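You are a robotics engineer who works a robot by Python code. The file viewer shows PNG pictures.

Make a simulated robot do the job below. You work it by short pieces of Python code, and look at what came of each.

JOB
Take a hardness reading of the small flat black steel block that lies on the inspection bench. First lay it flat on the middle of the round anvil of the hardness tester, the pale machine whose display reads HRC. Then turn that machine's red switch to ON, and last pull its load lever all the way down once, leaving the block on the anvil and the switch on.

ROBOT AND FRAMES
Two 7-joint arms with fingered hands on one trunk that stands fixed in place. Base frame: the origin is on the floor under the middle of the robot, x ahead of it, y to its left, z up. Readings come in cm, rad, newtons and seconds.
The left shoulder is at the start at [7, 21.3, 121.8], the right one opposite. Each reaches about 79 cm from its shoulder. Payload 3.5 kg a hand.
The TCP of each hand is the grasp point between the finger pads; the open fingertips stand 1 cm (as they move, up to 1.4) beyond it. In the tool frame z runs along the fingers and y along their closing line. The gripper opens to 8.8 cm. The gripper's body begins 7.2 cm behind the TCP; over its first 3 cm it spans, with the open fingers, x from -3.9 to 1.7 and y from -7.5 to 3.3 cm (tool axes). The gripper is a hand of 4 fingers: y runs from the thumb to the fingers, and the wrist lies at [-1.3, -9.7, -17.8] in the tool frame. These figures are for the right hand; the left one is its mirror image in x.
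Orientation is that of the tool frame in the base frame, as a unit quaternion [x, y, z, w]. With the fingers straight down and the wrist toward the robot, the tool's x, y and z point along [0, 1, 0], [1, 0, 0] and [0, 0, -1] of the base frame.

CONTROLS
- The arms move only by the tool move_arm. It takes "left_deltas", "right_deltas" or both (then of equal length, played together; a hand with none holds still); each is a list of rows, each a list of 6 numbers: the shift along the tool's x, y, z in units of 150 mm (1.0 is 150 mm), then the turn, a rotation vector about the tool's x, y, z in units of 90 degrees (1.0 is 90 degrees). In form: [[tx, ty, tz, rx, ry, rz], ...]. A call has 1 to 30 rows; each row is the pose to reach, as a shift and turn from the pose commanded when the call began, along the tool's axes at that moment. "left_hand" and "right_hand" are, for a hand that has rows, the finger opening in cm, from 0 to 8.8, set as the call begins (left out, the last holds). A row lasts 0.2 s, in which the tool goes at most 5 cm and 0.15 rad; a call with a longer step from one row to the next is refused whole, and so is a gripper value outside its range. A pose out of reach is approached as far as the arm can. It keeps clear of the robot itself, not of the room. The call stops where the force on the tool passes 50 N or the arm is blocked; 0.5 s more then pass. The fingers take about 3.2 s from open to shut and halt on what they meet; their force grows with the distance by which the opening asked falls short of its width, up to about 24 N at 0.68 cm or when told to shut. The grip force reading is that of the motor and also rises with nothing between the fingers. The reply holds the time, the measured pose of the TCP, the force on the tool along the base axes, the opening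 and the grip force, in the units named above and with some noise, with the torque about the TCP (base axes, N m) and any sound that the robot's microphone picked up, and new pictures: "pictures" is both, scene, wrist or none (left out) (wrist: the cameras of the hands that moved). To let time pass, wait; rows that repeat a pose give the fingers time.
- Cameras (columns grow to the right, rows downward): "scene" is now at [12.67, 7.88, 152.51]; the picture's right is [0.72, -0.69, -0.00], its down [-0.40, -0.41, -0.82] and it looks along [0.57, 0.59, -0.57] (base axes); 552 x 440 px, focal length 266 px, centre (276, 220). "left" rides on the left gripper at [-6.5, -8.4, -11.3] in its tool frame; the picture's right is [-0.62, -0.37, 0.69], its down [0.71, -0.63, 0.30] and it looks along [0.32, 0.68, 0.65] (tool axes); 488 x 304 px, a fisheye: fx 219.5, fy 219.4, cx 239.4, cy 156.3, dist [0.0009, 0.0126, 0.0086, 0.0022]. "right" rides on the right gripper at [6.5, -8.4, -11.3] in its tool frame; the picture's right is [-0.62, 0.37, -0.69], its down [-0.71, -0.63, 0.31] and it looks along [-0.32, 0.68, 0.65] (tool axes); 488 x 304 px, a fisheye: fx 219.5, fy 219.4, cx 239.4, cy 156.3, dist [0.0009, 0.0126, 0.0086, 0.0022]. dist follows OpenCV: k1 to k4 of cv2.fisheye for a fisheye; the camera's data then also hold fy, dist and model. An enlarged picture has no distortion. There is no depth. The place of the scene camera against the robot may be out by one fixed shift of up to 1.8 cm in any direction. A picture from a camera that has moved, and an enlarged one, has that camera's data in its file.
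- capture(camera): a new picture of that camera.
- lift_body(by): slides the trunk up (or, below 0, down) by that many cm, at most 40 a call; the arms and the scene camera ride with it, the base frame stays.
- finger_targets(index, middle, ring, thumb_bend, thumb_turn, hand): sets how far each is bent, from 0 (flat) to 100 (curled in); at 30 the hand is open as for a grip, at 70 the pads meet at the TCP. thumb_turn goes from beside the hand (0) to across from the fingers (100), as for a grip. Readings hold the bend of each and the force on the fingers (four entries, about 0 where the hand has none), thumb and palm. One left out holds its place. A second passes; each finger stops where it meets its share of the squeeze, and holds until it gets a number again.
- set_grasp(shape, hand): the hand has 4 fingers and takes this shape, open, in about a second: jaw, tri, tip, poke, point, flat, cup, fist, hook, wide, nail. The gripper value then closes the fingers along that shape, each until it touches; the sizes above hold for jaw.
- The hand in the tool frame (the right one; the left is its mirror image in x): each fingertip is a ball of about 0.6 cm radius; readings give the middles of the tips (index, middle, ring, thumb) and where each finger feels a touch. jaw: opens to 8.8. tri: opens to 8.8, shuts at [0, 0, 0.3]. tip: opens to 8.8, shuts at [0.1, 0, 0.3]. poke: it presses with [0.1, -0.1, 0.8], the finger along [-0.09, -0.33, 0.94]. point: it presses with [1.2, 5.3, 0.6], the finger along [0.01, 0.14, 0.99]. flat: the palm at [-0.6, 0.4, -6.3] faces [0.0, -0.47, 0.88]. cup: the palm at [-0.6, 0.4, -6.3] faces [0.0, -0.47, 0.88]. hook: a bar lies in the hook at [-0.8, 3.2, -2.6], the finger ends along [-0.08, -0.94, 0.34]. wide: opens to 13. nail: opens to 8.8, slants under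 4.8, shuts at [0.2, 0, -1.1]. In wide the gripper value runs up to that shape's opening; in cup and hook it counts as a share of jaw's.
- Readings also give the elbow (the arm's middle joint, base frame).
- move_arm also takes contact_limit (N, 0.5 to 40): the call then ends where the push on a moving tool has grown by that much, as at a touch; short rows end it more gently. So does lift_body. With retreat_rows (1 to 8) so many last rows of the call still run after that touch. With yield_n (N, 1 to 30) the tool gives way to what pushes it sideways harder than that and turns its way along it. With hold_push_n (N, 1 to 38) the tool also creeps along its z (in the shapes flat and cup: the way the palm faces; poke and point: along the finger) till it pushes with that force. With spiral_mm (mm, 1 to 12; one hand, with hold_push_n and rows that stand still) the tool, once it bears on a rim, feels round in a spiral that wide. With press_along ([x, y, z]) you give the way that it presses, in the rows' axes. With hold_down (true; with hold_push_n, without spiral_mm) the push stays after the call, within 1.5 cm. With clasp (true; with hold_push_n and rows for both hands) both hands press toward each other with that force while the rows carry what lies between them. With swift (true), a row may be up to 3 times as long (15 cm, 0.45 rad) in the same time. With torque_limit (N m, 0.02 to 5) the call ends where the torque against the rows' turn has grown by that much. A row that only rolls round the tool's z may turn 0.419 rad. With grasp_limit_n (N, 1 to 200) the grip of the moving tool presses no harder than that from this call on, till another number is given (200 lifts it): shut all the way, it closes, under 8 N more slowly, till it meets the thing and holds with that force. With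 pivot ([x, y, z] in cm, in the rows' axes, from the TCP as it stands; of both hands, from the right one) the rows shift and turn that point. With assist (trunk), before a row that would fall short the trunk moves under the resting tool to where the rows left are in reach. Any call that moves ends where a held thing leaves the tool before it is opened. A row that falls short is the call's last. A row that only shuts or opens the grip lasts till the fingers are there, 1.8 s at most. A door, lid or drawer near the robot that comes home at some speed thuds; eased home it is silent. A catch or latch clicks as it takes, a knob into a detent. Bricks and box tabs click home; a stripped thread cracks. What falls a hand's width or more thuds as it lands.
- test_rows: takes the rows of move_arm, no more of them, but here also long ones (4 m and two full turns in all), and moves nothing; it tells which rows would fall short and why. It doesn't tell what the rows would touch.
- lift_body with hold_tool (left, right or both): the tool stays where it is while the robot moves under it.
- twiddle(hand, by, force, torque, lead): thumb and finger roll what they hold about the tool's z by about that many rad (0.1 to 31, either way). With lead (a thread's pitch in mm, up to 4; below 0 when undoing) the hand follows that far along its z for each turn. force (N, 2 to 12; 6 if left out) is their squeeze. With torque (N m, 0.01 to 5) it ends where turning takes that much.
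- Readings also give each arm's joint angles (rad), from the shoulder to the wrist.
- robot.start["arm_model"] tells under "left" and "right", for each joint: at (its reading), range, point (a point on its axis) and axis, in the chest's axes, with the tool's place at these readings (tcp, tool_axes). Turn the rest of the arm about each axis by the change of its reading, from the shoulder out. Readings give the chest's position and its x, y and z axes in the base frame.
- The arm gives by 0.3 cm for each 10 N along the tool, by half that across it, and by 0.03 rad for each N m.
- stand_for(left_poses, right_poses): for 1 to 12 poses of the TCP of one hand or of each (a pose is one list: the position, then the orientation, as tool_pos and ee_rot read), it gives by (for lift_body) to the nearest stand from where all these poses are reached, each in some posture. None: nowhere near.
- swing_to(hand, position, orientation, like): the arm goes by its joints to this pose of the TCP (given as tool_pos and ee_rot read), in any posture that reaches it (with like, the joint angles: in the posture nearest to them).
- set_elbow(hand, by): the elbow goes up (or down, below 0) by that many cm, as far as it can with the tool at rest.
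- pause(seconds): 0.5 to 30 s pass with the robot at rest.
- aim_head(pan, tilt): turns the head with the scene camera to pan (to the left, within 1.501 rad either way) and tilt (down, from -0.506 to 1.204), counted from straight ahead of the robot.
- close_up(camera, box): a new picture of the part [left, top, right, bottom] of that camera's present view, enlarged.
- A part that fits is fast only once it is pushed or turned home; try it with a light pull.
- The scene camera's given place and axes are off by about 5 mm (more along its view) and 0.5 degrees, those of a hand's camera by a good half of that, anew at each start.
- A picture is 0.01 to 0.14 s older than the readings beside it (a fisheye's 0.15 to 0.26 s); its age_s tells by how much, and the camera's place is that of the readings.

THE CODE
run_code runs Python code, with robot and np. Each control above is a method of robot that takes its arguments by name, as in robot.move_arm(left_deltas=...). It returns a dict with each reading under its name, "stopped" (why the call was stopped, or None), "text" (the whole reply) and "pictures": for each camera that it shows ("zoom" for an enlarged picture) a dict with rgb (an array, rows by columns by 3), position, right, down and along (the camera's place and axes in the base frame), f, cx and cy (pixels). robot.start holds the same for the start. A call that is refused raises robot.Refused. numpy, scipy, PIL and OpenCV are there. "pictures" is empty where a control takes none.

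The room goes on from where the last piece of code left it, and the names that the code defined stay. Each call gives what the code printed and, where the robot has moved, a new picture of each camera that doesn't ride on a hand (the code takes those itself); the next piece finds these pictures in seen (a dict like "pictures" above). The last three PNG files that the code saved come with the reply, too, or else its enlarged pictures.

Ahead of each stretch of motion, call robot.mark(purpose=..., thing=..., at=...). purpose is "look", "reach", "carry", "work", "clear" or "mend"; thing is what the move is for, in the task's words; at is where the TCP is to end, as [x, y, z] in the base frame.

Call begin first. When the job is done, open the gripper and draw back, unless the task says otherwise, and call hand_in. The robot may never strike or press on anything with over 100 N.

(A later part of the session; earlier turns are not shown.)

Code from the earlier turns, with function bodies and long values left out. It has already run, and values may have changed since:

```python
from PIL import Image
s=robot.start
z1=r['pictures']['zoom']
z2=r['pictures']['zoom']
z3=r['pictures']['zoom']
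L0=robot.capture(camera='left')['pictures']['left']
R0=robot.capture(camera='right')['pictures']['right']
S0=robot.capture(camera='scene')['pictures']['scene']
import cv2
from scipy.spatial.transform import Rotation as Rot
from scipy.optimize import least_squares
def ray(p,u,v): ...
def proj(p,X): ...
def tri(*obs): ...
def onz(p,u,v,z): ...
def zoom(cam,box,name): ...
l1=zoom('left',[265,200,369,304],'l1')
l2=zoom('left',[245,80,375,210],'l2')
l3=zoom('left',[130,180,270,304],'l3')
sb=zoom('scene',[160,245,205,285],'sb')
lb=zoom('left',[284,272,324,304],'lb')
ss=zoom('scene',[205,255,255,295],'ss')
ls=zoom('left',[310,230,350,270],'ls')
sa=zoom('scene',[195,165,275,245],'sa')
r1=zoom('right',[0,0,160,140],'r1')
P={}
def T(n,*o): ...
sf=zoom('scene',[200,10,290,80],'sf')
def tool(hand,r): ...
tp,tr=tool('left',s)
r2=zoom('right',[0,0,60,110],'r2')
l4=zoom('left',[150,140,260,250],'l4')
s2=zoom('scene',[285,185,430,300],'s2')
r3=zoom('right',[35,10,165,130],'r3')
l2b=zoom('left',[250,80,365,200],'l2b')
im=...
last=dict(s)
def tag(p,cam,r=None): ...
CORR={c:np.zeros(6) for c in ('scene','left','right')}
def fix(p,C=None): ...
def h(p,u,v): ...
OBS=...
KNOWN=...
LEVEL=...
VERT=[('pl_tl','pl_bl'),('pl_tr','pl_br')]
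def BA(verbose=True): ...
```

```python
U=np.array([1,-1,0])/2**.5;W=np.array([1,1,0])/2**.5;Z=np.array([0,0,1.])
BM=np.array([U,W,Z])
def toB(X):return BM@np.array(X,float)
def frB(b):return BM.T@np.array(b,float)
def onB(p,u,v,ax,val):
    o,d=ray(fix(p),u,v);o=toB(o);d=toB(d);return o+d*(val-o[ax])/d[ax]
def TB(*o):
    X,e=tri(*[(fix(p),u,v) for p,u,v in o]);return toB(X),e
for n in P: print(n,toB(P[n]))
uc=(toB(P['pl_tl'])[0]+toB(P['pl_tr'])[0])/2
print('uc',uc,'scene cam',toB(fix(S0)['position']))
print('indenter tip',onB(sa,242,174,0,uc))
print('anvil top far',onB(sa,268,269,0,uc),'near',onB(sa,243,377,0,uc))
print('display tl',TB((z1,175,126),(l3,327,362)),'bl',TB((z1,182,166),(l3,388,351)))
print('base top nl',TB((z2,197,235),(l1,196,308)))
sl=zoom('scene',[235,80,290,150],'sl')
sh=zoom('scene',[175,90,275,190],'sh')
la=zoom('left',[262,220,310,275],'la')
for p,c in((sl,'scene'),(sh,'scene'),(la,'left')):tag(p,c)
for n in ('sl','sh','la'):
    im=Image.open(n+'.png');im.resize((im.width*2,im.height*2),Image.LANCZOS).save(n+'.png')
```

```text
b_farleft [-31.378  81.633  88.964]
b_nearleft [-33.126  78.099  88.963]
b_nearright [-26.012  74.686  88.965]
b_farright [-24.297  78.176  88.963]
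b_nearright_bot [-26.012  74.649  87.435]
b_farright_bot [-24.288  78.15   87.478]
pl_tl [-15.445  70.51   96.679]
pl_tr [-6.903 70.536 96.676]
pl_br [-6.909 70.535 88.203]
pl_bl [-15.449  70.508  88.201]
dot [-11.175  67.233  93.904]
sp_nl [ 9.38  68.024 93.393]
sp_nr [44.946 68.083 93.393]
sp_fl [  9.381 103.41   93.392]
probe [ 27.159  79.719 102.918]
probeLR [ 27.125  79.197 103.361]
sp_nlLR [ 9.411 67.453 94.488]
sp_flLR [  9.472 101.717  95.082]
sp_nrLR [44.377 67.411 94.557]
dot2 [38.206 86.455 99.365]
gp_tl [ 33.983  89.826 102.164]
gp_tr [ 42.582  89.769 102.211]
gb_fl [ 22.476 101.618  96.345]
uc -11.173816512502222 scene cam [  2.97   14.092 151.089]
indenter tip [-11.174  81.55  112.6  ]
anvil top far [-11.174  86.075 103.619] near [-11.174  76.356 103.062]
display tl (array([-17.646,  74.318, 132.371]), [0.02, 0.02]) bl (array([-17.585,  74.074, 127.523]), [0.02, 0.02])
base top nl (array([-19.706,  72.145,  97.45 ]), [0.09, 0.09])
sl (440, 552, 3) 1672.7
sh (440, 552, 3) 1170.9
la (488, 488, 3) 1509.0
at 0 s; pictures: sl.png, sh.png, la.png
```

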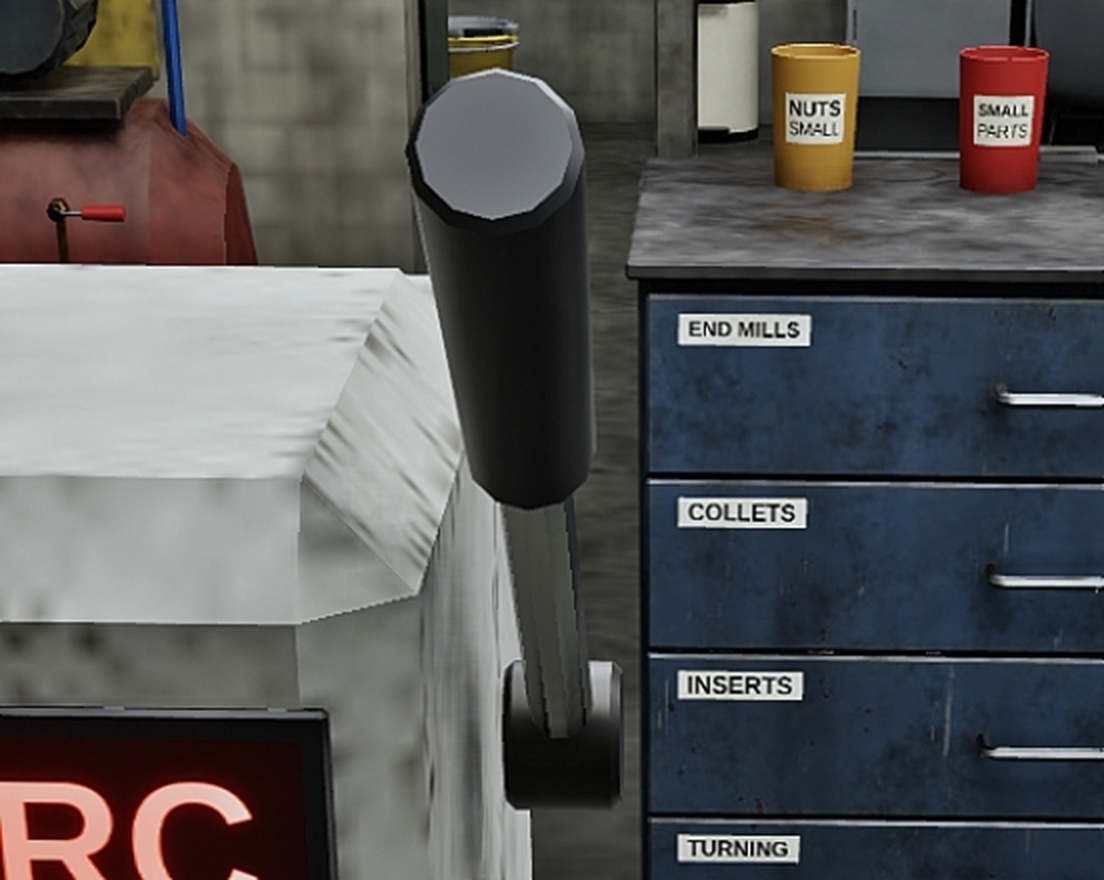

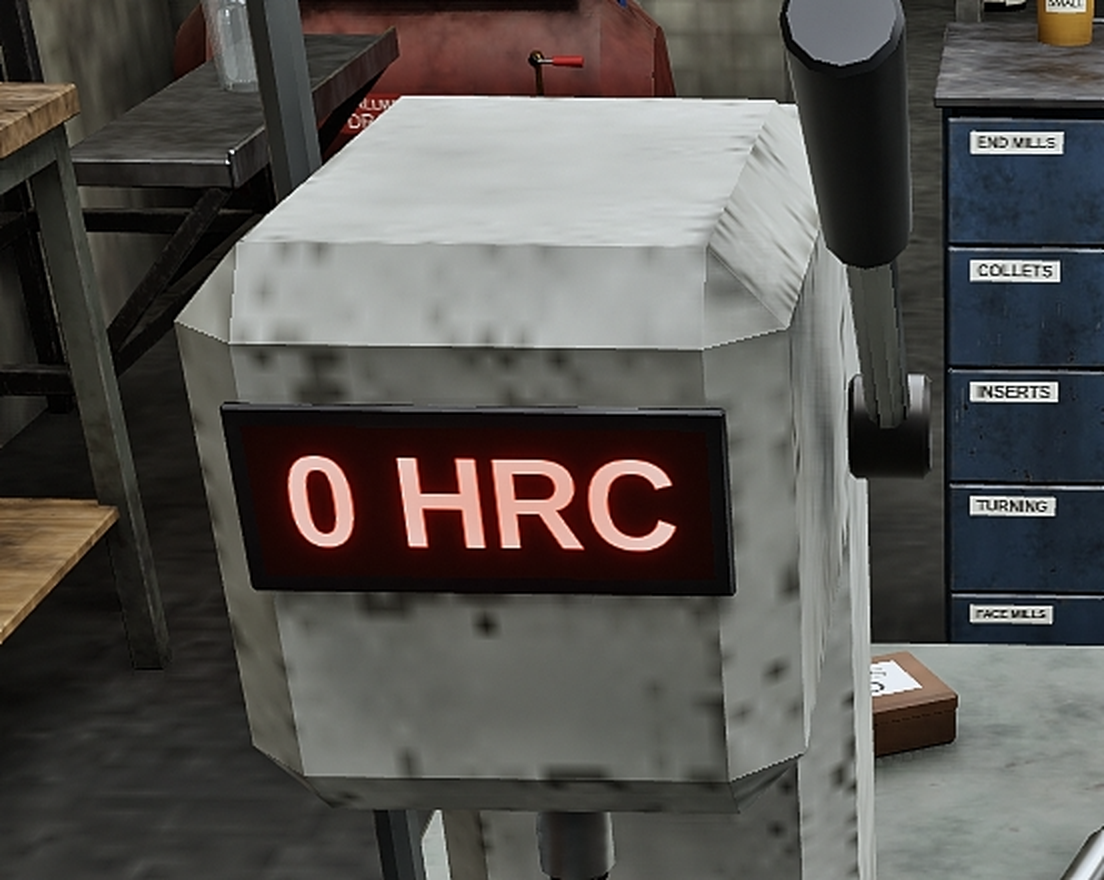

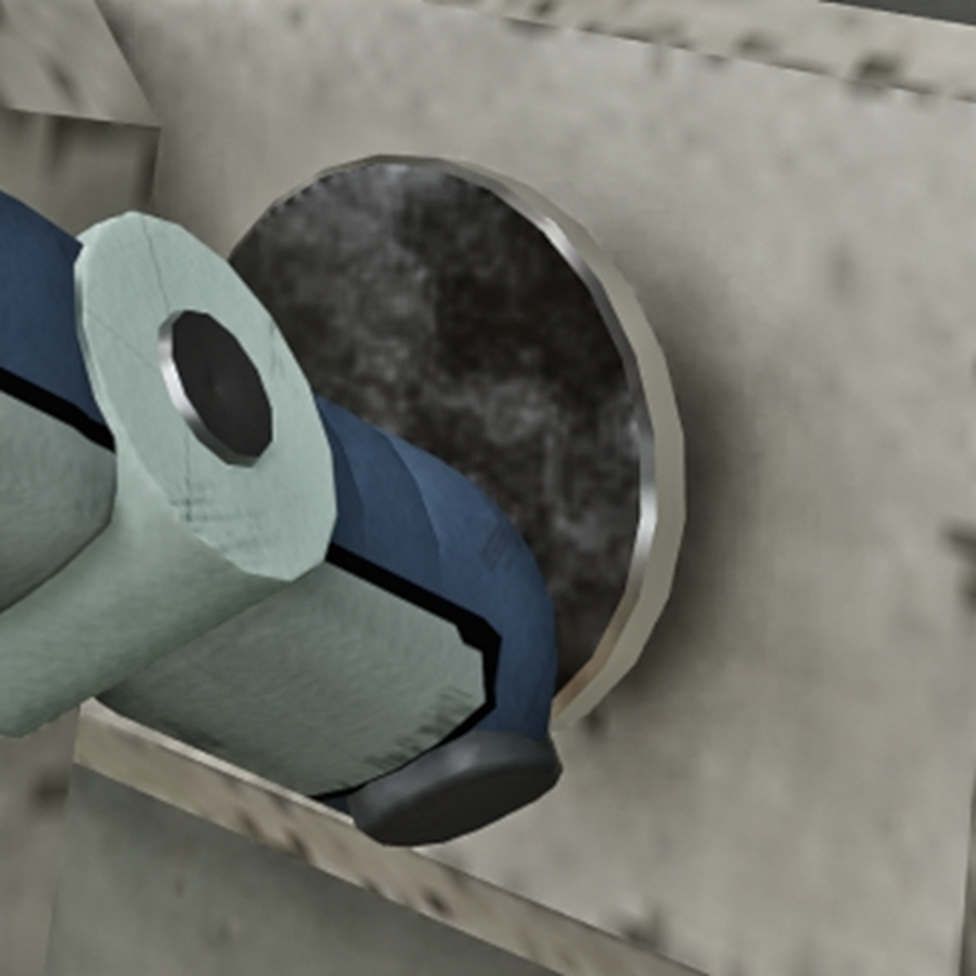

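```python
rimS=[(sa,268,269),(sa,243,377),(sa,161,330),(sa,352,317),(sa,200,283),(sa,330,285),(sa,185,363),(sa,320,358)]
rimL=[h(la,400,165),h(la,500,197),h(la,580,280),h(la,635,420),h(la,638,530),h(la,595,650),h(la,300,190)]
def f(x):
    r=[]
    for p,u,v in rimS+rimL:
        b=onB(p,u,v,2,x[2]);r.append(np.hypot(b[0]-x[0],b[1]-x[1])-x[3])
    return r
so=least_squares(f,[-11,81,103,5]);print(so.x,so.fun)
anv=so.x
print('head top nl',TB(h(sh,238,241),(l3,259,349)))
print('head front tl',TB(h(sh,231,343),(l3,305,358)))
print('head side tl',TB(h(sh,176,320),(l3,279,381)))
wf=74.5
for n,(u,v) in dict(ftl=(231,343),ftr=(702,349),fbl=(302,775),fbr=(728,781)).items(): print(n,onB(sh,u/2,v/2,1,wf))
for n,(u,v) in dict(stl=(176,320),str=(790,329),sbl=(253,745),sbr=(805,752),bl=(335,808),br=(738,813)).items(): print(n,onB(sh,u/2,v/2,1,wf+2.4))
print('top back',onB(sh,400/2,97/2,2,137.3),onB(sh,775/2,100/2,2,137.3))
for uu in (-2.5,-2,-1.5,-1):
    print(uu,'lever top',onB(sl,496/2,145/2,0,uu),'hub',onB(sl,563/2,735/2,0,uu))
print('hub by R',TB(h(sl,620,733),(r2,38,25)))
# bench edges
zb=87.45
print('bench',onB(S0,156,303,2,zb),onB(S0,400,307,2,zb),onB(sb,65,438,2,zb),onB(sb,272,2,2,zb))
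print('base',onB(z2,177,255,1,72.2),onB(z2,515,260,1,72.2))
print('column',onB(sa,197,260,2,99),onB(sa,383,260,2,99))
```

```text
[-11.223  81.635 103.072   5.305] [-0.034 -0.014  0.016  0.071  0.041 -0.061 -0.034 -0.007 -0.006  0.019 -0.019 -0.008  0.015  0.007  0.013]
head top nl (array([-17.169,  76.251, 135.943]), [0.07, 0.07])
head front tl (array([-17.269,  74.627, 133.836]), [0.07, 0.07])
head side tl (array([-19.169,  76.409, 133.897]), [0.04, 0.04])
ftl [-17.151  74.5   133.858]
ftr [ -5.158  74.5   133.859]
fbl [-17.273  74.5   121.811]
fbr [ -5.181  74.5   121.804]
stl [-19.298  76.9   133.752]
str [ -3.13   76.9   133.722]
sbl [-19.362  76.9   121.591]
sbr [ -3.198  76.9   121.605]
bl [-17.265  76.9   119.584]
br [ -5.267  76.9   119.6  ]
top back [-15.255  87.418 137.3  ] [ -4.339  87.654 137.3  ]
-2.5 lever top [ -2.5    90.566 139.172] hub [ -2.5   111.597 120.187]
-2 lever top [ -2.     83.576 140.261] hub [ -2.    102.685 123.012]
-1.5 lever top [ -1.5    76.587 141.351] hub [ -1.5    93.773 125.836]
-1 lever top [ -1.     69.597 142.44 ] hub [ -1.     84.861 128.661]
hub by R (array([  0.119,  87.743, 127.781]), [0.03, 0.03])
bench [-31.638  63.33   87.45 ] [38.631 63.25  87.45 ] [-31.983  70.156  87.45 ] [-31.895  89.179  87.45 ]
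base [-21.271  72.2    95.764] [-1.11  72.2   95.764]
column [-17.32   94.027  99.   ] [-5.208 94.34  99.   ]
at 0 s; pictures: none, as the robot has not moved
```

```python
AM=s['arm_model']['left']
Q0=np.array(AM['at']);RNG=np.array(AM['range']);PT=np.array(AM['point']);AX=np.array(AM['axis'])
TA=np.array(AM['tool_axes']).T
def fk(q,dz=0,r=None):
    r=r or last
    Cp=np.array(r['chest position'])+[0,0,dz];CA=np.array(r['chest axes']).T
    R=np.eye(3);t=np.zeros(3);pts=[]
    for i in range(7):
        pts.append(Cp+CA@(R@PT[i]+t))
        Ri=Rot.from_rotvec(AX[i]/np.linalg.norm(AX[i])*(q[i]-Q0[i])).as_matrix()
        t=t+R@(PT[i]-Ri@PT[i]);R=R@Ri
    return Cp+CA@(R@np.array(AM['tcp'])+t),Rot.from_matrix(CA@R@TA),np.array(pts)
print(fk(s['left_joint angles'])[0],s['left_tool_pos'])
def ik(pos,R,q0,dz=0,wreg=0.02):
    def f(q):
        p,r,_=fk(q,dz)
        return np.concatenate([(p-pos)/10,(r*R.inv()).as_rotvec()*2,wreg*(q-q0)])
    so=least_squares(f,np.clip(q0,RNG[:,0]+1e-3,RNG[:,1]-1e-3),bounds=(RNG[:,0],RNG[:,1]))
    p,r,pts=fk(so.x,dz)
    return so.x,np.linalg.norm(p-pos),np.degrees((r*R.inv()).magnitude()),pts
RD=Rot.from_matrix(np.array([[0,1,0],[1,0,0],[0,0,-1.]]).T)
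def ori(yaw,lean,pitch=0):
    # yaw: base heading of tool y; lean>0: body leans to the tool's +x (ring finger) side
    return Rot.from_euler('z',yaw,degrees=True)*RD*Rot.from_euler('y',-lean,degrees=True)*Rot.from_euler('x',pitch,degrees=True)
print(ori(0,30).as_matrix().T)
bc=np.mean([P[n] for n in('b_farleft','b_nearleft','b_nearright','b_farright')],0)
qn=np.array([0.7,0.3,0,1.0,0,0,0.])
def show(n,pos,R,dz=0,q0=qn):
    q,ep,er,pts=ik(pos,R,q0,dz);print(n,'dz',dz,q,round(ep,2),round(er,1),'elbowB',toB(pts[3]),'wristB',toB(pts[5]));return q
for dz in(0,-10,-20):
    for lean in(25,45):
        show('pick%d'%lean,bc-[0,0,0.5],ori(19,lean),dz)
        for yaw in (70,90,110):
            show(' place%d yaw%d'%(lean,yaw),frB([anv[0],anv[1],anv[2]+1]),ori(yaw,lean),dz)
```

```text
[ 38.419  40.591 148.534] [38.7, 41.02, 148.28]
[[ 0.     0.866 -0.5  ]
 [ 1.     0.     0.   ]
 [ 0.    -0.5   -0.866]]
pick25 dz 0 [ 0.722  1.278  1.604  0.197 -0.004 -1.086 -1.059] 2.44 6.9 elbowB [-24.15   44.656 113.434] wristB [-38.131  69.286 105.062]
 place25 yaw70 dz 0 [ 2.421  0.672 -0.664  1.35  -0.163 -0.093  0.558] 0.0 0.0 elbowB [-12.609  45.393 136.853] wristB [-14.977  69.196 119.655]
 place25 yaw90 dz 0 [ 2.41   0.63  -0.461  1.39   0.278 -0.072  0.794] 0.0 0.0 elbowB [-10.851  45.243 137.293] wristB [-10.495  68.664 119.656]
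 place25 yaw110 dz 0 [ 2.296  0.664 -0.139  1.237  0.767 -0.134  0.935] 0.0 0.0 elbowB [ -9.665  46.546 134.939] wristB [ -6.1    69.697 119.657]
pick45 dz 0 [ 0.483  1.274  1.99   0.195 -0.002 -1.206 -0.934] 4.87 14.0 elbowB [-25.095  43.751 112.506] wristB [-40.051  67.464 103.221]
 place45 yaw70 dz 0 [ 2.399  0.78  -0.789  1.378 -0.543  0.162  0.686] 0.0 0.0 elbowB [-15.393  46.054 134.859] wristB [-19.334  67.165 115.752]
 place45 yaw90 dz 0 [ 2.435  0.657 -0.631  1.563 -0.056  0.315  0.984] 0.0 0.0 elbowB [-12.294  45.149 137.307] wristB [-13.895  65.264 115.754]
 place45 yaw110 dz 0 [ 2.387  0.66  -0.305  1.534  0.542  0.29   1.282] 0.0 0.0 elbowB [-10.912  45.686 136.54 ] wristB [ -8.133  65.34  115.756]
pick25 dz -10 [ 1.29   1.368  1.037  0.199 -0.005 -1.252 -0.94 ] 1.38 4.0 elbowB [-24.767  45.433 108.107] wristB [-39.319  70.855 104.348]
 place25 yaw70 dz -10 [ 2.641  0.598 -0.698  1.318 -0.071 -0.316  0.508] 0.0 0.0 elbowB [-13.635  42.083 131.249] wristB [-14.976  69.196 119.655]
 place25 yaw90 dz -10 [ 2.604  0.545 -0.515  1.349  0.345 -0.281  0.713] 0.0 0.0 elbowB [-11.369  42.022 131.597] wristB [-10.494  68.664 119.656]
 place25 yaw110 dz -10 [ 2.471  0.577 -0.211  1.174  0.846 -0.318  0.806] 0.0 0.0 elbowB [ -9.549  43.986 129.193] wristB [ -6.1    69.697 119.657]
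pick45 dz -10 [ 0.873  1.392  1.622  0.196 -0.001 -1.357 -0.811] 3.65 10.6 elbowB [-25.814  44.561 106.763] wristB [-41.472  69.084 101.701]
 place45 yaw70 dz -10 [ 2.657  0.665 -0.885  1.4   -0.48  -0.044  0.71 ] 0.0 0.0 elbowB [-15.872  42.418 130.303] wristB [-19.333  67.165 115.753]
 place45 yaw90 dz -10 [ 2.651  0.521 -0.74   1.576 -0.045  0.103  0.986] 0.0 0.0 elbowB [-12.134  41.054 132.567] wristB [-13.894  65.264 115.755]
 place45 yaw110 dz -10 [ 2.595  0.501 -0.458  1.551  0.502  0.073  1.253] 0.0 0.0 elbowB [-10.045  41.622 132.076] wristB [ -8.132  65.34  115.757]
pick25 dz -20 [ 2.074  1.349  0.27   0.193 -0.005 -1.385 -0.826] 1.15 3.3 elbowB [-24.873  45.623 102.902] wristB [-39.628  71.181 104.032]
 place25 yaw70 dz -20 [ 2.789  0.599 -0.553  1.141  0.201 -0.582  0.328] 0.0 0.0 elbowB [-15.369  39.974 123.061] wristB [-14.977  69.196 119.656]
 place25 yaw90 dz -20 [ 2.71   0.537 -0.398  1.138  0.586 -0.507  0.487] 0.0 0.0 elbowB [-12.395  40.344 123.24 ] wristB [-10.494  68.663 119.656]
 place25 yaw110 dz -20 [ 2.486  0.533 -0.131  0.852  1.072 -0.507  0.494] 0.0 0.0 elbowB [ -8.437  43.254 120.098] wristB [ -6.1    69.695 119.656]
pick45 dz -20 [ 1.843  1.432  0.688  0.196 -0.002 -1.474 -0.682] 3.19 9.2 elbowB [-26.138  44.867 101.274] wristB [-42.127  69.691 100.719]
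 place45 yaw70 dz -20 [ 2.897  0.637 -0.787  1.31  -0.252 -0.329  0.633] 0.0 0.0 elbowB [-18.409  38.774 123.185] wristB [-19.333  67.165 115.754]
 place45 yaw90 dz -20 [ 2.852  0.483 -0.684  1.47   0.108 -0.158  0.884] 0.0 0.0 elbowB [-14.288  37.402 125.441] wristB [-13.894  65.264 115.756]
 place45 yaw110 dz -20 [ 2.758  0.46  -0.424  1.426  0.616 -0.142  1.08 ] 0.0 0.0 elbowB [-11.516  38.542 124.895] wristB [ -8.132  65.34  115.757]
at 0 s; pictures: none, as the robot has not moved
```

```python
from scipy.spatial.transform import Slerp, RotationSpline
from scipy.interpolate import CubicSpline
CMD=[np.array(s['left_tool_pos'],float),Rot.from_quat(s['left_ee_rot'])]
def rows_of(poses):
    p0,R0_=CMD
    return [list(map(float,np.concatenate([R0_.inv().apply(p-p0)/15,(R0_.inv()*R).as_rotvec()/(np.pi/2)]))) for p,R in poses]
def path(way,v=3.5,wv=0.12,nmin=3,ease=True):
    ps=[CMD[0]]+[np.array(p,float) for p,_ in way];Rs=[CMD[1]]+[R for _,R in way]
    d=[max(np.linalg.norm(ps[i+1]-ps[i])/v,(Rs[i].inv()*Rs[i+1]).magnitude()/wv,1e-3) for i in range(len(way))]
    t=np.concatenate([[0],np.cumsum(d)])
    cs=CubicSpline(t,ps,bc_type='natural');rs=RotationSpline(t,Rot.concatenate(Rs)) if len(way)>1 else Slerp(t,Rot.concatenate(Rs))
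    n=int(min(30,max(nmin,np.ceil(t[-1]*(1.25 if ease else 1)))))
    x=(np.arange(n)+0.5)/n
    sp=np.minimum(1,np.minimum(x,1-x)/0.2) if ease else np.ones(n)
    tt=np.minimum(np.cumsum(sp)/sp.sum()*t[-1],t[-1])
    return [(cs(a),rs(a)) for a in tt]
def rep(r):
    global last
    last=dict(last);last.update({k:v for k,v in r.items() if k!='pictures'})
    print('t',r['clock'],'stopped',r['stopped'],'\n tcpB',toB(r['left_tool_pos']),'F_B',toB(r['left_ft_force']),'T_B',toB(r['left_wrist_torque']),'width',r['left_width'],'grip',r['left_gripper_force'],'\n ff',r['left_finger forces'],'bend',r['left_bend'],'tips',r['left_fingertips'],'\n q',r['left_joint angles'],'elbowB',toB(r['left_elbow']),'chest',r['chest position'])
    for k in r:
        if k not in s and k!='pictures': print(' ',k,r[k])
def go(poses,**kw):
    r=robot.move_arm(left_deltas=rows_of(poses),**kw)
    if r['stopped'] is None and not any(k in kw for k in('yield_n','hold_push_n')): CMD[0],CMD[1]=np.array(poses[-1][0]),poses[-1][1]
    else: CMD[0],CMD[1]=tool('left',r)
    rep(r)
    m=tool('left',r);print(' err',toB(m[0]-poses[-1][0]),round(np.degrees((m[1]*poses[-1][1].inv()).magnitude()),2))
    for c,p in r['pictures'].items(): tag(p,c)
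    return r
def zoom(cam,box,name,k=2):
    p=robot.close_up(camera=cam,box=[int(b) for b in box])['pictures']['zoom'];tag(p,cam)
    save(p,name,k);return p
def save(p,name,k=2,pts=()):
    im=cv2.resize(p['rgb'],None,fx=k,fy=k,interpolation=cv2.INTER_CUBIC)
    for X in pts:
        uv=proj(fix(p),X)*k
        if np.all(np.abs(uv)<5000): cv2.circle(im,(int(round(uv[0])),int(round(uv[1]))),3,(0,255,0),1)
    Image.fromarray(im).save(name+'.png')
def cap(cam,name,k=2):
    p=robot.capture(camera=cam)['pictures'][cam];tag(p,cam);save(p,name,k);return p
BOX={'bench':([-31.9,63.3,83],[120,140,87.45]),'cab':([-30,66,0],[25,130,84]),'base':([-21.3,70.7,87],[-1.1,106,97.5]),'head':([-19.3,74.5,119.6],[-3.1,100,136]),'col':([-19.3,92,97],[-3.1,105,125]),'ind':([-12.3,80.5,112.6],[-10.1,82.7,120]),'anvil':([-16.2,76.6,101.5],[-6.2,86.6,103.07]),'plate':([9,68,87],[45,104,93.4])}
HS={'thumb':([0,-5,0.1],0.65),'thIP':([0,-4.6,-2.5],0.95),'thMCP':([0,-3.9,-6.5],1.3),'index':([-0.5,4.9,0.2],0.65),'mid':([0.9,5,0.3],0.65),'iPIP':([-0.7,4,-4],0.95),'iMCP':([-0.8,2.3,-7.5],1.1),'rMCP':([2.8,2.3,-7.5],1.1),'palm':([1,-2,-10],2.8),'heel':([1.3,-6,-13],3.5),'wrist':([1.3,-9.7,-17.8],4.5),'cam':([-6.8,-9.1,-12],2.5)}
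def clear(poses,top=4):
    out={}
    for i,(p,R) in enumerate(poses):
        for n,(c,rad) in HS.items():
            X=toB(p+R.apply(c))
            for b,(lo,hi) in BOX.items():
                d=np.linalg.norm(np.maximum(0,np.maximum(np.array(lo)-X,X-np.array(hi))))-rad
                if d<out.get((n,b),(99,))[0]: out[(n,b)]=(round(float(d),2),i)
    print(sorted(out.items(),key=lambda a:a[1])[:top])
Rg=ori(109.1,25)
G=np.array([bc[0],bc[1],87.45+1.2])
pre=G+Rg.apply([0,0,-9])+frB([-1,0,0])
print(toB(pre))
ps=path([(frB([-20,59,125]),ori(55,12)),(pre,Rg)],v=3.6,wv=0.11)
print(len(ps));clear(ps);clear([(G,Rg)],6)
print(robot.test_rows(left_deltas=rows_of(ps))['text'])
q=np.array(s['left_joint angles'])
for p,R in ps[::3]+[(G,Rg)]: q=show(str(toB(p)),p,R,0,q)
```

```text
[-31.365  74.727  96.807]
24
[(('thumb', 'base'), (4.61, 20)), (('thIP', 'base'), (5.63, 23)), (('cam', 'head'), (5.93, 19)), (('thMCP', 'base'), (8.04, 23))]
[(('thumb', 'bench'), (0.46, 0)), (('index', 'bench'), (0.92, 0)), (('mid', 'bench'), (1.04, 0)), (('cam', 'anvil'), (1.6, 0)), (('heel', 'base'), (2.09, 0)), (('thumb', 'base'), (2.24, 0))]
left hand would fall short: row 3, 4, 5, 6, 7, 8, 9, 10, 11, 12, 13, 14, 15, 16, 17, 18, 19, 20, 21, 22, 23, 24 (row 3: joint 1, 5, 6 at its end (1 is at the shoulder); short by 1.7 cm and 0.052 rad; another posture of the arm reaches the last pose; with assist the robot looks for a place from which the rows are in reach)
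left fingertips at the last pose, as now bent (base frame): [[29.5, 79.6, 97.0], [28.3, 79.3, 96.4], [27.0, 78.8, 96.0], [32.3, 70.1, 96.9]]
[ -1.867  56.367 148.028] dz 0 [ 2.96   0.547 -0.04   0.566 -1.315 -1.914  0.864] 0.0 0.0 elbowB [-15.79   36.088 146.054] wristB [ -9.588  50.375 165.811]
[ -5.256  56.333 144.238] dz 0 [ 2.967  0.62  -0.047  0.606 -1.466 -2.007  1.11 ] 1.77 3.4 elbowB [-17.34   37.097 144.918] wristB [-11.725  51.847 163.26 ]
[-11.431  56.577 137.035] dz 0 [ 2.967  0.71  -0.268  0.601 -1.466 -2.007  1.218] 5.29 12.2 elbowB [-19.465  38.581 142.915] wristB [-16.043  56.49  158.822]
[-17.164  57.728 129.443] dz 0 [ 2.967  0.858 -0.463  0.536 -1.466 -2.007  1.315] 7.11 20.0 elbowB [-22.416  40.378 139.442] wristB [-22.772  60.533 152.826]
[-21.954  60.363 121.464] dz 0 [ 2.818  0.083 -1.573  1.966 -0.787 -0.328  0.248] 0.01 0.0 elbowB [ -7.303  30.26  149.503] wristB [-24.223  49.486 138.445]
[-25.755  64.553 113.08 ] dz 0 [ 2.68   0.287 -1.46   1.962 -0.611 -0.031  0.461] 0.0 0.0 elbowB [ -9.082  36.654 146.319] wristB [-25.687  52.7   129.551]
[-28.898  69.78  104.426] dz 0 [ 2.494  0.517 -1.229  1.803 -0.349  0.151  0.816] 0.0 0.0 elbowB [-11.162  42.855 140.638] wristB [-26.239  57.48  120.346]
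[-30.976  73.926  98.028] dz 0 [ 2.308  0.693 -0.997  1.573 -0.117  0.14   1.089] 0.0 0.0 elbowB [-12.925  46.417 134.899] wristB [-26.399  61.81  113.651]
[-28.703  78.149  88.65 ] dz 0 [ 1.889  0.801 -0.635  1.241  0.014  0.094  1.266] 0.0 0.0 elbowB [-12.438  49.256 125.665] wristB [-23.771  66.125 104.237]
at 0 s; pictures: scene
```

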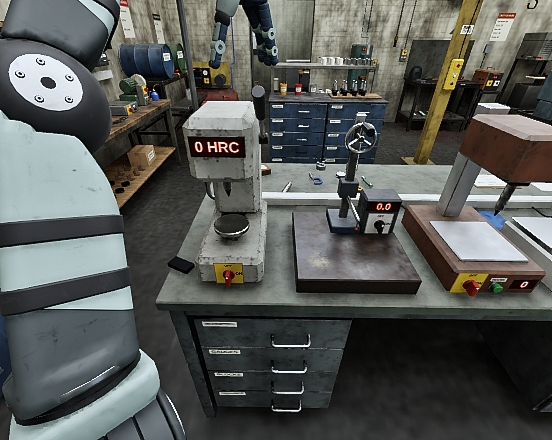

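```python
def Rax(y,z):
    z=frB(z);z/=np.linalg.norm(z);y=frB(y);y=y-z*(y@z);y/=np.linalg.norm(y)
    return Rot.from_matrix(np.array([np.cross(y,z),y,z]).T)
def ik3(pos,R,j3,dz=0,n=5):
    rng=np.random.default_rng(0);best=[]
    idx=[0,1,3,4,5,6]
    for k in range(n):
        def full(x): q=np.zeros(7);q[idx]=x;q[2]=j3;return q
        def f(x):
            p,r,_=fk(full(x),dz);return np.concatenate([(p-pos)/10,(r*R.inv()).as_rotvec()*2])
        x0=np.array([rng.uniform(0,2.8),rng.uniform(0,1.5),1.3,rng.uniform(-1,1),rng.uniform(-1,1),rng.uniform(-2.5,2.5)])
        so=least_squares(f,x0,bounds=(RNG[idx,0],RNG[idx,1]),max_nfev=40)
        if so.cost<1e-5 and not any(np.abs(full(so.x)-b).max()<0.05 for b in best): best.append(full(so.x))
    return best
Rs0=Rax([-1,0,0],[0,1,0])*Rot.from_euler('x',12,degrees=True)
Rs1=Rot.from_rotvec(W*np.pi/2)*Rs0
print(BM@Rs0.as_matrix(),BM@Rs1.as_matrix())
KEY={'pick':(G,Rg),'place':(frB([anv[0],anv[1],104.2]),ori(70,25)),'sw0':(frB([-11.2,68.5,92.4]),Rs0),'sw1':(frB([-11.2,68.5,92.4]),Rs1)}
for dz in (0,-15):
  for n,(p,R) in KEY.items():
    for j3 in (-0.8,0,0.8,1.6,2.4):
        for q in ik3(p,R,j3,dz,3): print(dz,n,q,toB(fk(q,dz)[2][3]))
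```

```text
[[ 0.    -0.978  0.208]
 [ 0.     0.208  0.978]
 [-1.    -0.     0.   ]] [[-1.    -0.     0.   ]
 [ 0.     0.208  0.978]
 [-0.     0.978 -0.208]]
0 pick [ 1.752  0.685 -0.8    1.237 -0.157  0.106  1.496] [ -9.196  49.524 123.735]
0 pick [2.234 1.311 0.    1.187 0.564 0.288 0.449] [-24.759  45.599 124.238]
0 pick [1.791 1.515 0.8   1.157 0.699 0.451 0.133] [-27.956  43.576 120.69 ]
0 pick [1.054 1.533 1.6   1.152 0.717 0.483 0.075] [-28.372  43.206 119.941]
0 pick [0.309 1.522 2.4   1.148 0.73  0.513 0.025] [-28.694  42.882 119.262]
0 place [ 2.322  0.582 -0.8    1.338 -0.338 -0.065  0.718] [ -9.659  45.762 136.424]
0 place [ 2.697  1.173  0.     1.301  0.606  0.031 -0.153] [-23.995  44.505 130.928]
0 place [ 2.322  1.419  0.8    1.232  0.9    0.244 -0.48 ] [-26.153  44.686 124.819]
0 place [ 1.673  1.458  1.6    1.207  0.983  0.34  -0.59 ] [-26.235  44.8   122.558]
0 place [ 1.02   1.425  2.4    1.183  1.052  0.442 -0.696] [-25.992  44.925 120.401]
0 sw0 [1.3   1.188 0.8   1.729 0.133 1.828 1.154] [-20.442  47.198 116.438]
0 sw0 [0.786 1.202 1.6   1.659 0.911 1.886 1.609] [-22.105  45.387 112.491]
-15 pick [ 2.555  0.753 -0.8    1.424  0.243 -0.069  0.905] [-16.357  44.342 122.488]
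-15 pick [ 2.714  1.704  0.8    1.2    1.276  0.821 -0.254] [-30.212  41.567 104.31 ]
-15 pick [ 1.723  1.641  1.6    1.221  1.223  0.673 -0.132] [-30.473  41.47  107.052]
-15 pick [ 0.79   1.667  2.4    1.238  1.175  0.574 -0.049] [-30.378  41.453 108.988]
-15 place [ 2.654  0.517 -0.8    1.244 -0.185 -0.442  0.609] [-12.249  40.955 127.656]
-15 place [ 2.847  0.939  0.     1.135  0.814 -0.263 -0.177] [-21.392  42.321 122.677]
-15 place [ 2.589  1.179  0.8    0.969  1.214  0.108 -0.564] [-22.702  44.776 117.013]
-15 place [ 2.156  1.244  1.6    0.869  1.372  0.436 -0.771] [-22.017  46.219 113.661]
-15 place [ 1.726  1.203  2.4    0.8    1.46   0.794 -0.952] [-20.603  47.373 110.873]
-15 sw0 [2.758 1.626 0.    2.117 0.7   1.853 1.025] [-29.453  42.244 104.255]
-15 sw0 [1.904 1.578 0.8   2.123 0.588 1.844 0.983] [-29.243  42.537 105.552]
-15 sw0 [1.099 1.576 1.6   2.124 0.576 1.843 0.979] [-29.217  42.565 105.677]
at 0 s; pictures: none, as the robot has not moved
```

```python
AXn=AX/np.linalg.norm(AX,axis=1)[:,None]
KK=[np.array([[0,-a[2],a[1]],[a[2],0,-a[0]],[-a[1],a[0],0]]) for a in AXn];KK2=[k@k for k in KK];I3=np.eye(3);TCP0=np.array(AM['tcp'])
def fkm(q,dz=0):
    Cp=np.array(last['chest position'])+[0,0,dz];CA=np.array(last['chest axes']).T
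    R=I3;t=np.zeros(3);pts=[];axs=[]
    for i in range(7):
        pts.append(Cp+CA@(R@PT[i]+t));axs.append(CA@R@AXn[i])
        a=q[i]-Q0[i];Ri=I3+np.sin(a)*KK[i]+(1-np.cos(a))*KK2[i]
        t=t+R@(PT[i]-Ri@PT[i]);R=R@Ri
    return Cp+CA@(R@TCP0+t),CA@R@TA,np.array(pts),np.array(axs)
def swivel(pts):
    sh,el,wr=pts[1],pts[3],pts[5];a=(wr-sh)/np.linalg.norm(wr-sh)
    up=Z-a*(a@Z);up/=np.linalg.norm(up);lf=np.cross(up,a)
    return np.arctan2((el-sh)@lf,(el-sh)@up)
def ikn(pos,R,q,dz=0,it=60):
    q=np.array(q,float);Rm=R.as_matrix()
    for k in range(it):
        p,r,pts,axs=fkm(q,dz)
        e=np.concatenate([(pos-p)/30,Rot.from_matrix(Rm@r.T).as_rotvec()])
        if np.linalg.norm(e)<1e-4:break
        J=np.vstack([np.cross(axs,p-pts).T/30,axs.T])
        dq=J.T@np.linalg.solve(J@J.T+1e-3*np.eye(6),e)
        lim=((q+dq<RNG[:,0])&(q<=RNG[:,0]+1e-6))|((q+dq>RNG[:,1])&(q>=RNG[:,1]-1e-6))
        if lim.any():
            J[:,lim]=0;dq=J.T@np.linalg.solve(J@J.T+1e-3*np.eye(6),e)
        dq*=min(1,0.5/max(1e-9,np.abs(dq).max()))
        q=np.clip(q+dq,RNG[:,0],RNG[:,1])
    return q,np.linalg.norm(e),pts
def scan(n,pos,R,dz=0,N=60,step=30):
    rng=np.random.default_rng(1);out={}
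    for k in range(N):
        q,e,pts=ikn(pos,R,rng.uniform(RNG[:,0],RNG[:,1])*[1,.6,1,1,.7,.6,1],dz,40)
        if e<1e-3:
            sw=np.degrees(swivel(pts))%360;m=np.minimum(q-RNG[:,0],RNG[:,1]-q).min()
            key=int(sw//step)
            if key not in out or m>out[key][0]:out[key]=(m,sw,q,toB(pts[3]))
    for k in sorted(out):m,sw,q,el=out[k];print(n,dz,'sw',round(sw),q,el.round(0),'m',round(m,2))
for dz in(0,-15):
    for n,(p,R) in KEY.items(): scan(n,p,R,dz)
```

```text
pick 0 sw 1 [ 2.095  1.035 -0.349  1.226  0.305  0.143  0.868] [-19.  48. 127.] m 0.87
pick 0 sw 45 [2.14  1.46  0.348 1.165 0.666 0.399 0.226] [-27.  44. 122.] m 0.8
pick 0 sw 83 [ 2.86   1.841  0.229  1.138  0.767  0.731 -0.344] [-30.  41. 114.] m 0.11
pick 0 sw 115 [ 2.967  2.125  0.555  1.173  0.632  0.986 -0.879] [-28.  38. 107.] m 0.0
pick 0 sw 148 [ 0.028  0.729 -2.399  1.239  0.127  1.146 -1.686] [-23.  37. 101.] m 0.17
pick 0 sw 167 [ 0.188  0.611 -2.345  1.231 -0.251  1.132 -2.197] [-19.  38. 100.] m 0.22
pick 0 sw 186 [ 0.374  0.526 -2.258  1.191 -0.545  1.044 -2.656] [-14.  39. 100.] m 0.31
pick 0 sw 240 [ 0.915  0.415 -1.758  1.141 -0.759  0.606  2.701] [ -6.  45. 106.] m 0.3
pick 0 sw 259 [ 1.108  0.422 -1.54   1.158 -0.697  0.446  2.429] [ -4.  47. 110.] m 0.57
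pick 0 sw 292 [ 1.46   0.515 -1.137  1.206 -0.46   0.213  1.938] [ -5.  49. 118.] m 0.92
pick 0 sw 324 [ 1.778  0.706 -0.768  1.239 -0.125  0.102  1.452] [-10.  50. 124.] m 1.11
pick 0 sw 338 [ 1.91   0.822 -0.607  1.241  0.043  0.095  1.227] [-13.  49. 126.] m 1.06
place 0 sw 3 [ 2.453  0.7   -0.626  1.353 -0.11  -0.1    0.51 ] [-14.  45. 137.] m 0.51
place 0 sw 78 [ 2.042  1.447  1.158  1.219  0.944  0.292 -0.537] [-26.  45. 124.] m 0.52
place 0 sw 90 [ 1.076  1.432  2.326  1.186  1.044  0.429 -0.683] [-26.  45. 121.] m 0.24
place 0 sw 151 [ 0.624  0.905 -2.566  1.148  1.146  1.169 -1.433] [-19.  45. 109.] m 0.0
place 0 sw 181 [ 0.68   0.617 -2.333  1.313  0.534  1.437 -2.236] [-12.  44. 105.] m 0.23
place 0 sw 263 [ 1.431  0.353 -1.932  1.136 -1.177  0.749  1.805] [ -0.  48. 119.] m 0.29
place 0 sw 273 [ 1.531  0.341 -1.799  1.152 -1.138  0.621  1.688] [  0.  48. 121.] m 0.33
place 0 sw 323 [ 2.053  0.423 -1.134  1.281 -0.71   0.089  1.084] [ -4.  47. 133.] m 0.76
place 0 sw 334 [ 2.172  0.482 -0.987  1.309 -0.56   0.009  0.93 ] [ -6.  46. 135.] m 0.8
sw0 0 sw 26 [ 1.427  0.907  0.182  1.629 -1.08   1.916  0.446] [-14.  49. 116.] m 0.09
sw0 0 sw 43 [ 1.357  1.166  0.689  1.731 -0.011  1.827  1.07 ] [-20.  47. 117.] m 0.18
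sw0 0 sw 63 [0.573 1.147 1.933 1.599 1.217 1.948 1.785] [-22.  44. 110.] m 0.06
sw0 0 sw 201 [ 0.115 -0.239 -2.35   1.716 -0.419 -0.053 -1.821] [-3. 20. 93.] m 0.16
sw0 0 sw 221 [ 0.359 -0.393 -1.946  1.731 -0.037 -0.092 -2.044] [ 4. 21. 96.] m 0.01
sw0 0 sw 262 [ 0.938 -0.354 -1.072  1.689  0.702  0.023 -2.476] [ 11.  30. 104.] m 0.05
sw0 0 sw 287 [ 1.187 -0.137 -0.617  1.626  1.094  0.213 -2.705] [ 10.  37. 109.] m 0.26
sw0 0 sw 300 [ 1.269  0.005 -0.408  1.586  1.276  0.342 -2.806] [  8.  40. 111.] m 0.19
sw1 0 sw 115 [ 2.909  2.474 -0.307  1.361 -1.336 -0.093 -2.335] [-24.  30.  98.] m 0.06
sw1 0 sw 123 [ 2.876  2.566 -0.142  1.404 -1.201 -0.197 -2.407] [-24.  28.  97.] m 0.0
sw1 0 sw 165 [-0.184  0.072 -2.53   1.56  -0.276 -0.516 -2.931] [-15.  20.  93.] m 0.04
sw1 0 sw 206 [ 0.259 -0.182 -1.714  1.504  0.768 -0.412  2.758] [-3. 24. 93.] m 0.22
sw1 0 sw 228 [ 0.526 -0.14  -1.277  1.404  1.203 -0.195  2.513] [ 1. 29. 96.] m 0.26
sw1 0 sw 240 [ 0.648 -0.078 -1.055  1.342  1.393 -0.041  2.415] [ 2. 32. 97.] m 0.07
pick -15 sw 8 [ 2.679  0.848 -0.697  1.409  0.421 -0.03   0.753] [-19.  44. 122.] m 0.29
pick -15 sw 81 [ 1.381  1.642  1.901  1.226  1.209  0.642 -0.107] [-30.  41. 108.] m 0.26
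pick -15 sw 99 [ 2.868  1.741  0.72   1.193  1.291  0.88  -0.303] [-30.  42. 103.] m 0.1
pick -15 sw 153 [ 0.236  0.916 -2.231  1.346  0.805  1.484 -1.319] [-24.  41.  92.] m 0.33
pick -15 sw 206 [ 0.821  0.686 -2.434  1.187 -1.308  1.133  2.756] [-12.  46.  94.] m 0.13
pick -15 sw 266 [ 1.448  0.465 -1.81   1.28  -1.053  0.386  2.096] [ -4.  49. 104.] m 0.41
pick -15 sw 298 [ 1.828  0.454 -1.443  1.367 -0.703  0.087  1.723] [ -4.  48. 113.] m 0.76
pick -15 sw 311 [ 1.995  0.483 -1.291  1.398 -0.514  0.001  1.55 ] [ -5.  48. 116.] m 0.88
pick -15 sw 332 [ 2.255  0.573 -1.059  1.428 -0.182 -0.077  1.263] [ -9.  46. 121.] m 0.71
place -15 sw 0 [ 2.651  0.515 -0.804  1.244 -0.191 -0.441  0.614] [-12.  41. 128.] m 0.32
place -15 sw 60 [ 2.753  1.091  0.406  1.041  1.07  -0.071 -0.412] [-23.  44. 119.] m 0.21
place -15 sw 66 [ 2.679  1.14   0.6    1.003  1.15   0.019 -0.494] [-23.  44. 118.] m 0.29
place -15 sw 92 [-0.998  1.898 -1.521  0.866  1.375  0.444 -0.776] [-22.  46. 114.] m 0.09
place -15 sw 187 [ 1.113  0.746 -2.542  1.201  0.543  1.7   -2.253] [-11.  49. 100.] m 0.02
place -15 sw 260 [ 1.722  0.52  -2.414  0.795 -1.466  0.834  1.908] [ -5.  49. 113.] m 0.0
place -15 sw 297 [ 2.004  0.405 -1.827  0.936 -1.271  0.204  1.567] [ -4.  46. 118.] m 0.19
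place -15 sw 328 [ 2.306  0.383 -1.335  1.112 -0.887 -0.219  1.177] [ -6.  44. 124.] m 0.58
place -15 sw 333 [ 2.362  0.391 -1.252  1.141 -0.796 -0.273  1.098] [ -6.  43. 125.] m 0.61
sw0 -15 sw 11 [ 2.068  0.695 -0.466  2.051 -1.46   1.984  0.255] [-10.  48. 115.] m 0.01
sw0 -15 sw 40 [ 2.417  1.085 -0.299  2.123 -0.597  1.844  0.532] [-21.  46. 115.] m 0.16
sw0 -15 sw 70 [0.438 1.579 2.255 2.124 0.565 1.842 0.974] [-29.  43. 106.] m 0.17
sw0 -15 sw 205 [ 0.285 -0.244 -2.395  2.126 -0.517  0.356 -2.185] [ 1. 23. 79.] m 0.16
sw0 -15 sw 219 [ 0.457 -0.382 -2.162  2.134 -0.281  0.331 -2.275] [ 6. 24. 82.] m 0.02
sw0 -15 sw 299 [ 1.666 -0.16  -0.622  2.091  1.07   0.477 -2.777] [ 13.  39. 107.] m 0.23
sw0 -15 sw 301 [ 1.689 -0.128 -0.584  2.087  1.114  0.491 -2.791] [ 12.  39. 108.] m 0.21
sw1 -15 sw 103 [ 2.632  2.17  -0.055  1.959 -1.337  0.251 -2.617] [-31.  33.  91.] m 0.13
sw1 -15 sw 127 [ 2.678  2.511  0.242  2.007 -0.92   0.105 -2.74 ] [-28.  27.  85.] m 0.05
sw1 -15 sw 160 [-0.243  0.181 -2.521  2.044 -0.298 -0.005 -2.957] [-18.  22.  78.] m 0.04
sw1 -15 sw 209 [ 0.363 -0.233 -1.785  2.028  0.654  0.044  2.985] [ 1. 25. 80.] m 0.02
sw1 -15 sw 234 [ 0.747 -0.229 -1.342  1.987  1.115  0.167  2.834] [ 6. 31. 85.] m 0.17
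sw1 -15 sw 241 [ 0.85  -0.199 -1.22   1.972  1.243  0.214  2.797] [ 7. 33. 87.] m 0.2
at 0 s; pictures: none, as the robot has not moved
```

```python
def margin(q): return np.minimum(q-RNG[:,0],RNG[:,1]-q).min()
def track(poses,q,dz=0,opt=3):
    qs=[]
    for p,R in poses:
        q,e,pts=ikn(p,R,q,dz,30)
        if e>2e-3: return None
        for k in range(opt):
            pp,r,pts,axs=fkm(q,dz);J=np.vstack([np.cross(axs,pp-pts).T/30,axs.T]);nv=np.linalg.svd(J)[2][-1]
            g=1/(q-RNG[:,0]+0.05)**2-1/(RNG[:,1]-q+0.05)**2
            q2,e2,_=ikn(p,R,q+nv*np.clip(0.01*(g@nv),-0.05,0.05),dz,10)
            if e2<2e-3:q=q2
        qs.append(q)
    return np.array(qs)
SW=frB([-11.2,68.5,92.4])
def Rsw(side,al,be): return Rax([side,0,0],[0,np.cos(np.radians(al)),-np.sin(np.radians(al))])*Rot.from_euler('x',be,degrees=True)
qpl=np.array([2.453,0.7,-0.626,1.353,-0.11,-0.1,0.51])
for dz in(0,-15):
  for side in(1,-1):
    for al in(15,30,45,60):
        for be in(0,15):
            R=Rsw(side,al,be)
            sl_=Slerp([0,1],Rot.concatenate([KEY['place'][1],R]))
            a=frB([-14,66,106]);b=SW+R.apply([0,0,-5])
            pp=[(KEY['place'][0]+(a-KEY['place'][0])*t,KEY['place'][1]) for t in np.linspace(0,1,4)]+[(a+(b-a)*t,sl_(t)) for t in np.linspace(0,1,10)]+[(SW,Rot.from_rotvec(W*t)*R) for t in np.linspace(0,1.65,9)]
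            qs=track(pp,qpl,dz)
            if qs is None: print(dz,side,al,be,'no')
            else: print(dz,side,al,be,'m',round(min(map(margin,qs)),2),qs[-9],qs[-1])
```

```text
0 1 15 0 no
0 1 15 15 m 0.12 [ 1.399  0.122 -1.021  1.895 -0.792  1.658 -1.156] [ 1.692  0.487  0.064  1.775  1.212  0.92  -1.987]
0 1 30 0 m 0.24 [ 2.443  1.2   -0.773  1.75  -1.051  0.254 -2.577] [ 1.833  0.121 -0.331  1.792  0.626  0.299 -1.932]
0 1 30 15 m 0.24 [ 2.154  0.875 -0.695  1.897 -1.061  0.729 -2.368] [ 1.63   0.145 -0.179  1.652  1.039  0.379 -1.762]
0 1 45 0 m 0.27 [ 2.351  0.985 -0.819  1.696 -1.005  0.151 -2.148] [ 1.726 -0.041 -0.501  1.622  0.484 -0.108 -1.7  ]
0 1 45 15 m 0.27 [ 2.13   0.618 -0.854  1.846 -0.947  0.514 -1.86 ] [ 1.511 -0.113 -0.523  1.491  0.725 -0.167 -1.583]
0 1 60 0 m 0.27 [ 2.281  0.888 -0.832  1.551 -0.991 -0.067 -1.777] [ 1.607 -0.101 -0.701  1.408  0.284 -0.502 -1.477]
0 1 60 15 m 0.24 [ 2.13   0.559 -0.91   1.695 -0.911  0.175 -1.565] [ 1.382 -0.166 -0.803  1.261  0.45  -0.635 -1.421]
0 -1 15 0 no
0 -1 15 15 no
0 -1 30 0 m 0.17 [ 1.788  0.236 -0.168  1.778  1.023  0.303  2.664] [ 0.502 -0.065 -1.481  0.941  1.168 -0.893  1.809]
0 -1 30 15 m 0.2 [ 1.896  0.445 -0.157  1.92   0.945  0.738  2.529] [ 0.883 -0.198 -0.937  1.302  1.226 -0.331  1.874]
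0 -1 45 0 m 0.26 [ 1.917  0.161 -0.354  1.81   0.667  0.107  2.389] [ 0.504  0.016 -1.696  0.733  1.037 -1.285  1.602]
0 -1 45 15 m 0.23 [ 2.019  0.259 -0.465  1.947  0.396  0.436  2.244] [ 0.878 -0.164 -1.007  1.07   1.211 -0.653  1.585]
0 -1 60 0 m 0.27 [ 1.986  0.16  -0.467  1.736  0.443 -0.148  2.121] [ 0.577  0.094 -1.884  0.547  0.593 -1.643  1.734]
0 -1 60 15 m 0.26 [ 2.096  0.253 -0.588  1.853  0.148  0.089  2.001] [ 0.758 -0.067 -1.376  0.765  1.051 -1.215  1.404]
-15 1 15 0 m 0.05 [ 2.779  0.905 -1.153  2.011 -1.311  0.328 -2.718] [ 2.153 -0.185 -0.879  2.171 -0.086  0.449 -2.315]
-15 1 15 15 m 0.04 [ 2.667  0.776 -1.021  2.167 -1.223  0.716 -2.693] [ 2.07  -0.083 -0.586  2.183  0.562  0.695 -1.949]
-15 1 30 0 m 0.07 [ 2.694  0.7   -1.175  1.967 -1.204  0.222 -2.276] [ 2.12  -0.236 -0.787  2.048  0.122  0.134 -2.018]
-15 1 30 15 m 0.07 [ 2.525  0.443 -1.12   2.118 -1.069  0.539 -2.077] [ 2.003 -0.195 -0.59   2.042  0.589  0.277 -1.794]
-15 1 45 0 m 0.07 [ 2.642  0.597 -1.183  1.841 -1.138  0.015 -1.891] [ 2.028 -0.27  -0.823  1.872  0.143 -0.21  -1.805]
-15 1 45 15 m 0.07 [ 2.466  0.321 -1.188  1.976 -1.021  0.23  -1.704] [ 1.89  -0.282 -0.712  1.85   0.492 -0.145 -1.696]
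-15 1 60 0 m 0.07 [ 2.618  0.602 -1.149  1.645 -1.109 -0.254 -1.56 ] [ 1.898 -0.268 -0.955  1.657  0.033 -0.556 -1.589]
-15 1 60 15 m 0.07 [ 2.457  0.34  -1.187  1.761 -1.014 -0.116 -1.439] [ 1.747 -0.3   -0.901  1.617  0.339 -0.558 -1.584]
-15 -1 15 0 no
-15 -1 15 15 no
-15 -1 30 0 m 0.07 [ 2.204 -0.066 -0.526  2.083  0.651  0.162  2.531] [ 1.035 -0.256 -1.061  1.667  1.255 -0.273  2.004]
-15 -1 30 15 m 0.07 [ 2.205 -0.092 -0.762  2.209  0.251  0.515  2.418] [ 1.382 -0.255 -0.775  1.874  1.266  0.046  1.965]
-15 -1 45 0 m 0.07 [ 2.324 -0.033 -0.588  2.008  0.475 -0.062  2.184] [ 1.074 -0.245 -1.073  1.494  1.249 -0.497  1.668]
-15 -1 45 15 m 0.07 [ 2.316 -0.077 -0.88   2.115 -0.028  0.182  2.088] [ 1.43  -0.247 -0.745  1.684  1.254 -0.226  1.651]
-15 -1 60 0 m 0.07 [ 2.322 -0.043 -0.719  1.871  0.265 -0.364  1.959] [ 0.991 -0.196 -1.267  1.258  1.198 -0.842  1.348]
-15 -1 60 15 m 0.07 [ 2.332 -0.043 -0.974  1.948 -0.202 -0.194  1.935] [ 1.345 -0.237 -0.892  1.43   1.213 -0.585  1.369]
at 0 s; pictures: none, as the robot has not moved
```

```python
qs0=np.array(s['left_joint angles'])
pre=frB([-31.0,72.5,100.5])
qpre,e,_=ikn(pre,Rg,[2.3,0.95,-0.55,1.5,0.3,0.1,0.7]);print(qpre,e)
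pp=[]
for t in np.linspace(0,1,21):
    p,R,pts=fk(qs0+(qpre-qs0)*t);pp.append((p,R))
    a=CMD[0];d=(pre-a)/np.linalg.norm(pre-a)
    print(round(t,2),toB(p).round(1),'off line',round(np.linalg.norm(np.cross(p-a,d)),1),'wr',toB(pts[5]).round(0),'z',toB(R.apply([0,0,1])).round(2))
clear(pp,6)
```

```text
[ 2.785  0.83  -0.901  1.656  0.296  0.153  0.786] 5.330561878234732e-05
0.0 [ -1.5  55.9 148.5] off line 0.4 wr [ -9.  50. 166.] z [-0.  0. -1.]
0.05 [  0.1  56.4 147.2] off line 2.1 wr [ -9.  52. 165.] z [ 0.08 -0.11 -0.99]
0.1 [  1.7  57.2 145.9] off line 4.1 wr [ -9.  55. 163.] z [ 0.16 -0.21 -0.96]
0.15 [  3.   58.3 144.7] off line 6.1 wr [ -8.  57. 161.] z [ 0.25 -0.29 -0.92]
0.2 [  4.2  59.7 143.4] off line 8.1 wr [ -8.  59. 159.] z [ 0.34 -0.35 -0.87]
0.25 [  5.1  61.5 142. ] off line 10.0 wr [ -9.  61. 157.] z [ 0.43 -0.39 -0.81]
0.3 [  5.6  63.6 140.4] off line 12.0 wr [ -9.  63. 154.] z [ 0.51 -0.41 -0.75]
0.35 [  5.8  65.9 138.5] off line 13.9 wr [-10.  64. 152.] z [ 0.6 -0.4 -0.7]
0.4 [  5.5  68.4 136.3] off line 15.7 wr [-10.  66. 149.] z [ 0.67 -0.36 -0.65]
0.45 [  4.7  70.8 133.8] off line 17.3 wr [-11.  67. 146.] z [ 0.73 -0.31 -0.61]
0.5 [  3.4  73.2 131. ] off line 18.6 wr [-12.  68. 143.] z [ 0.78 -0.23 -0.58]
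0.55 [  1.6  75.4 127.8] off line 19.4 wr [-13.  69. 140.] z [ 0.81 -0.15 -0.57]
0.6 [ -0.7  77.3 124.4] off line 19.7 wr [-14.  69. 137.] z [ 0.82 -0.06 -0.57]
0.65 [ -3.5  78.7 120.9] off line 19.5 wr [-16.  69. 134.] z [ 0.81  0.04 -0.59]
0.7 [ -6.8  79.6 117.3] off line 18.5 wr [-17.  68. 131.] z [ 0.77  0.13 -0.62]
0.75 [-10.4  79.9 113.8] off line 16.9 wr [-19.  68. 128.] z [ 0.71  0.21 -0.67]
0.8 [-14.4  79.6 110.4] off line 14.6 wr [-20.  67. 125.] z [ 0.64  0.28 -0.72]
0.85 [-18.5  78.6 107.3] off line 11.7 wr [-22.  66. 123.] z [ 0.54  0.33 -0.77]
0.9 [-22.7  77.1 104.6] off line 8.2 wr [-23.  64. 120.] z [ 0.43  0.36 -0.82]
0.95 [-26.9  75.  102.3] off line 4.3 wr [-25.  62. 118.] z [ 0.31  0.38 -0.87]
1.0 [-31.   72.5 100.5] off line 0.0 wr [-26.  60. 116.] z [ 0.18  0.38 -0.91]
[(('palm', 'head'), (-2.8, 11)), (('cam', 'head'), (-2.27, 15)), (('thMCP', 'head'), (-1.3, 13)), (('heel', 'head'), (-1.26, 13)), (('rMCP', 'head'), (-1.1, 10)), (('iMCP', 'head'), (-1.1, 11))]
at 0 s; pictures: none, as the robot has not moved
```

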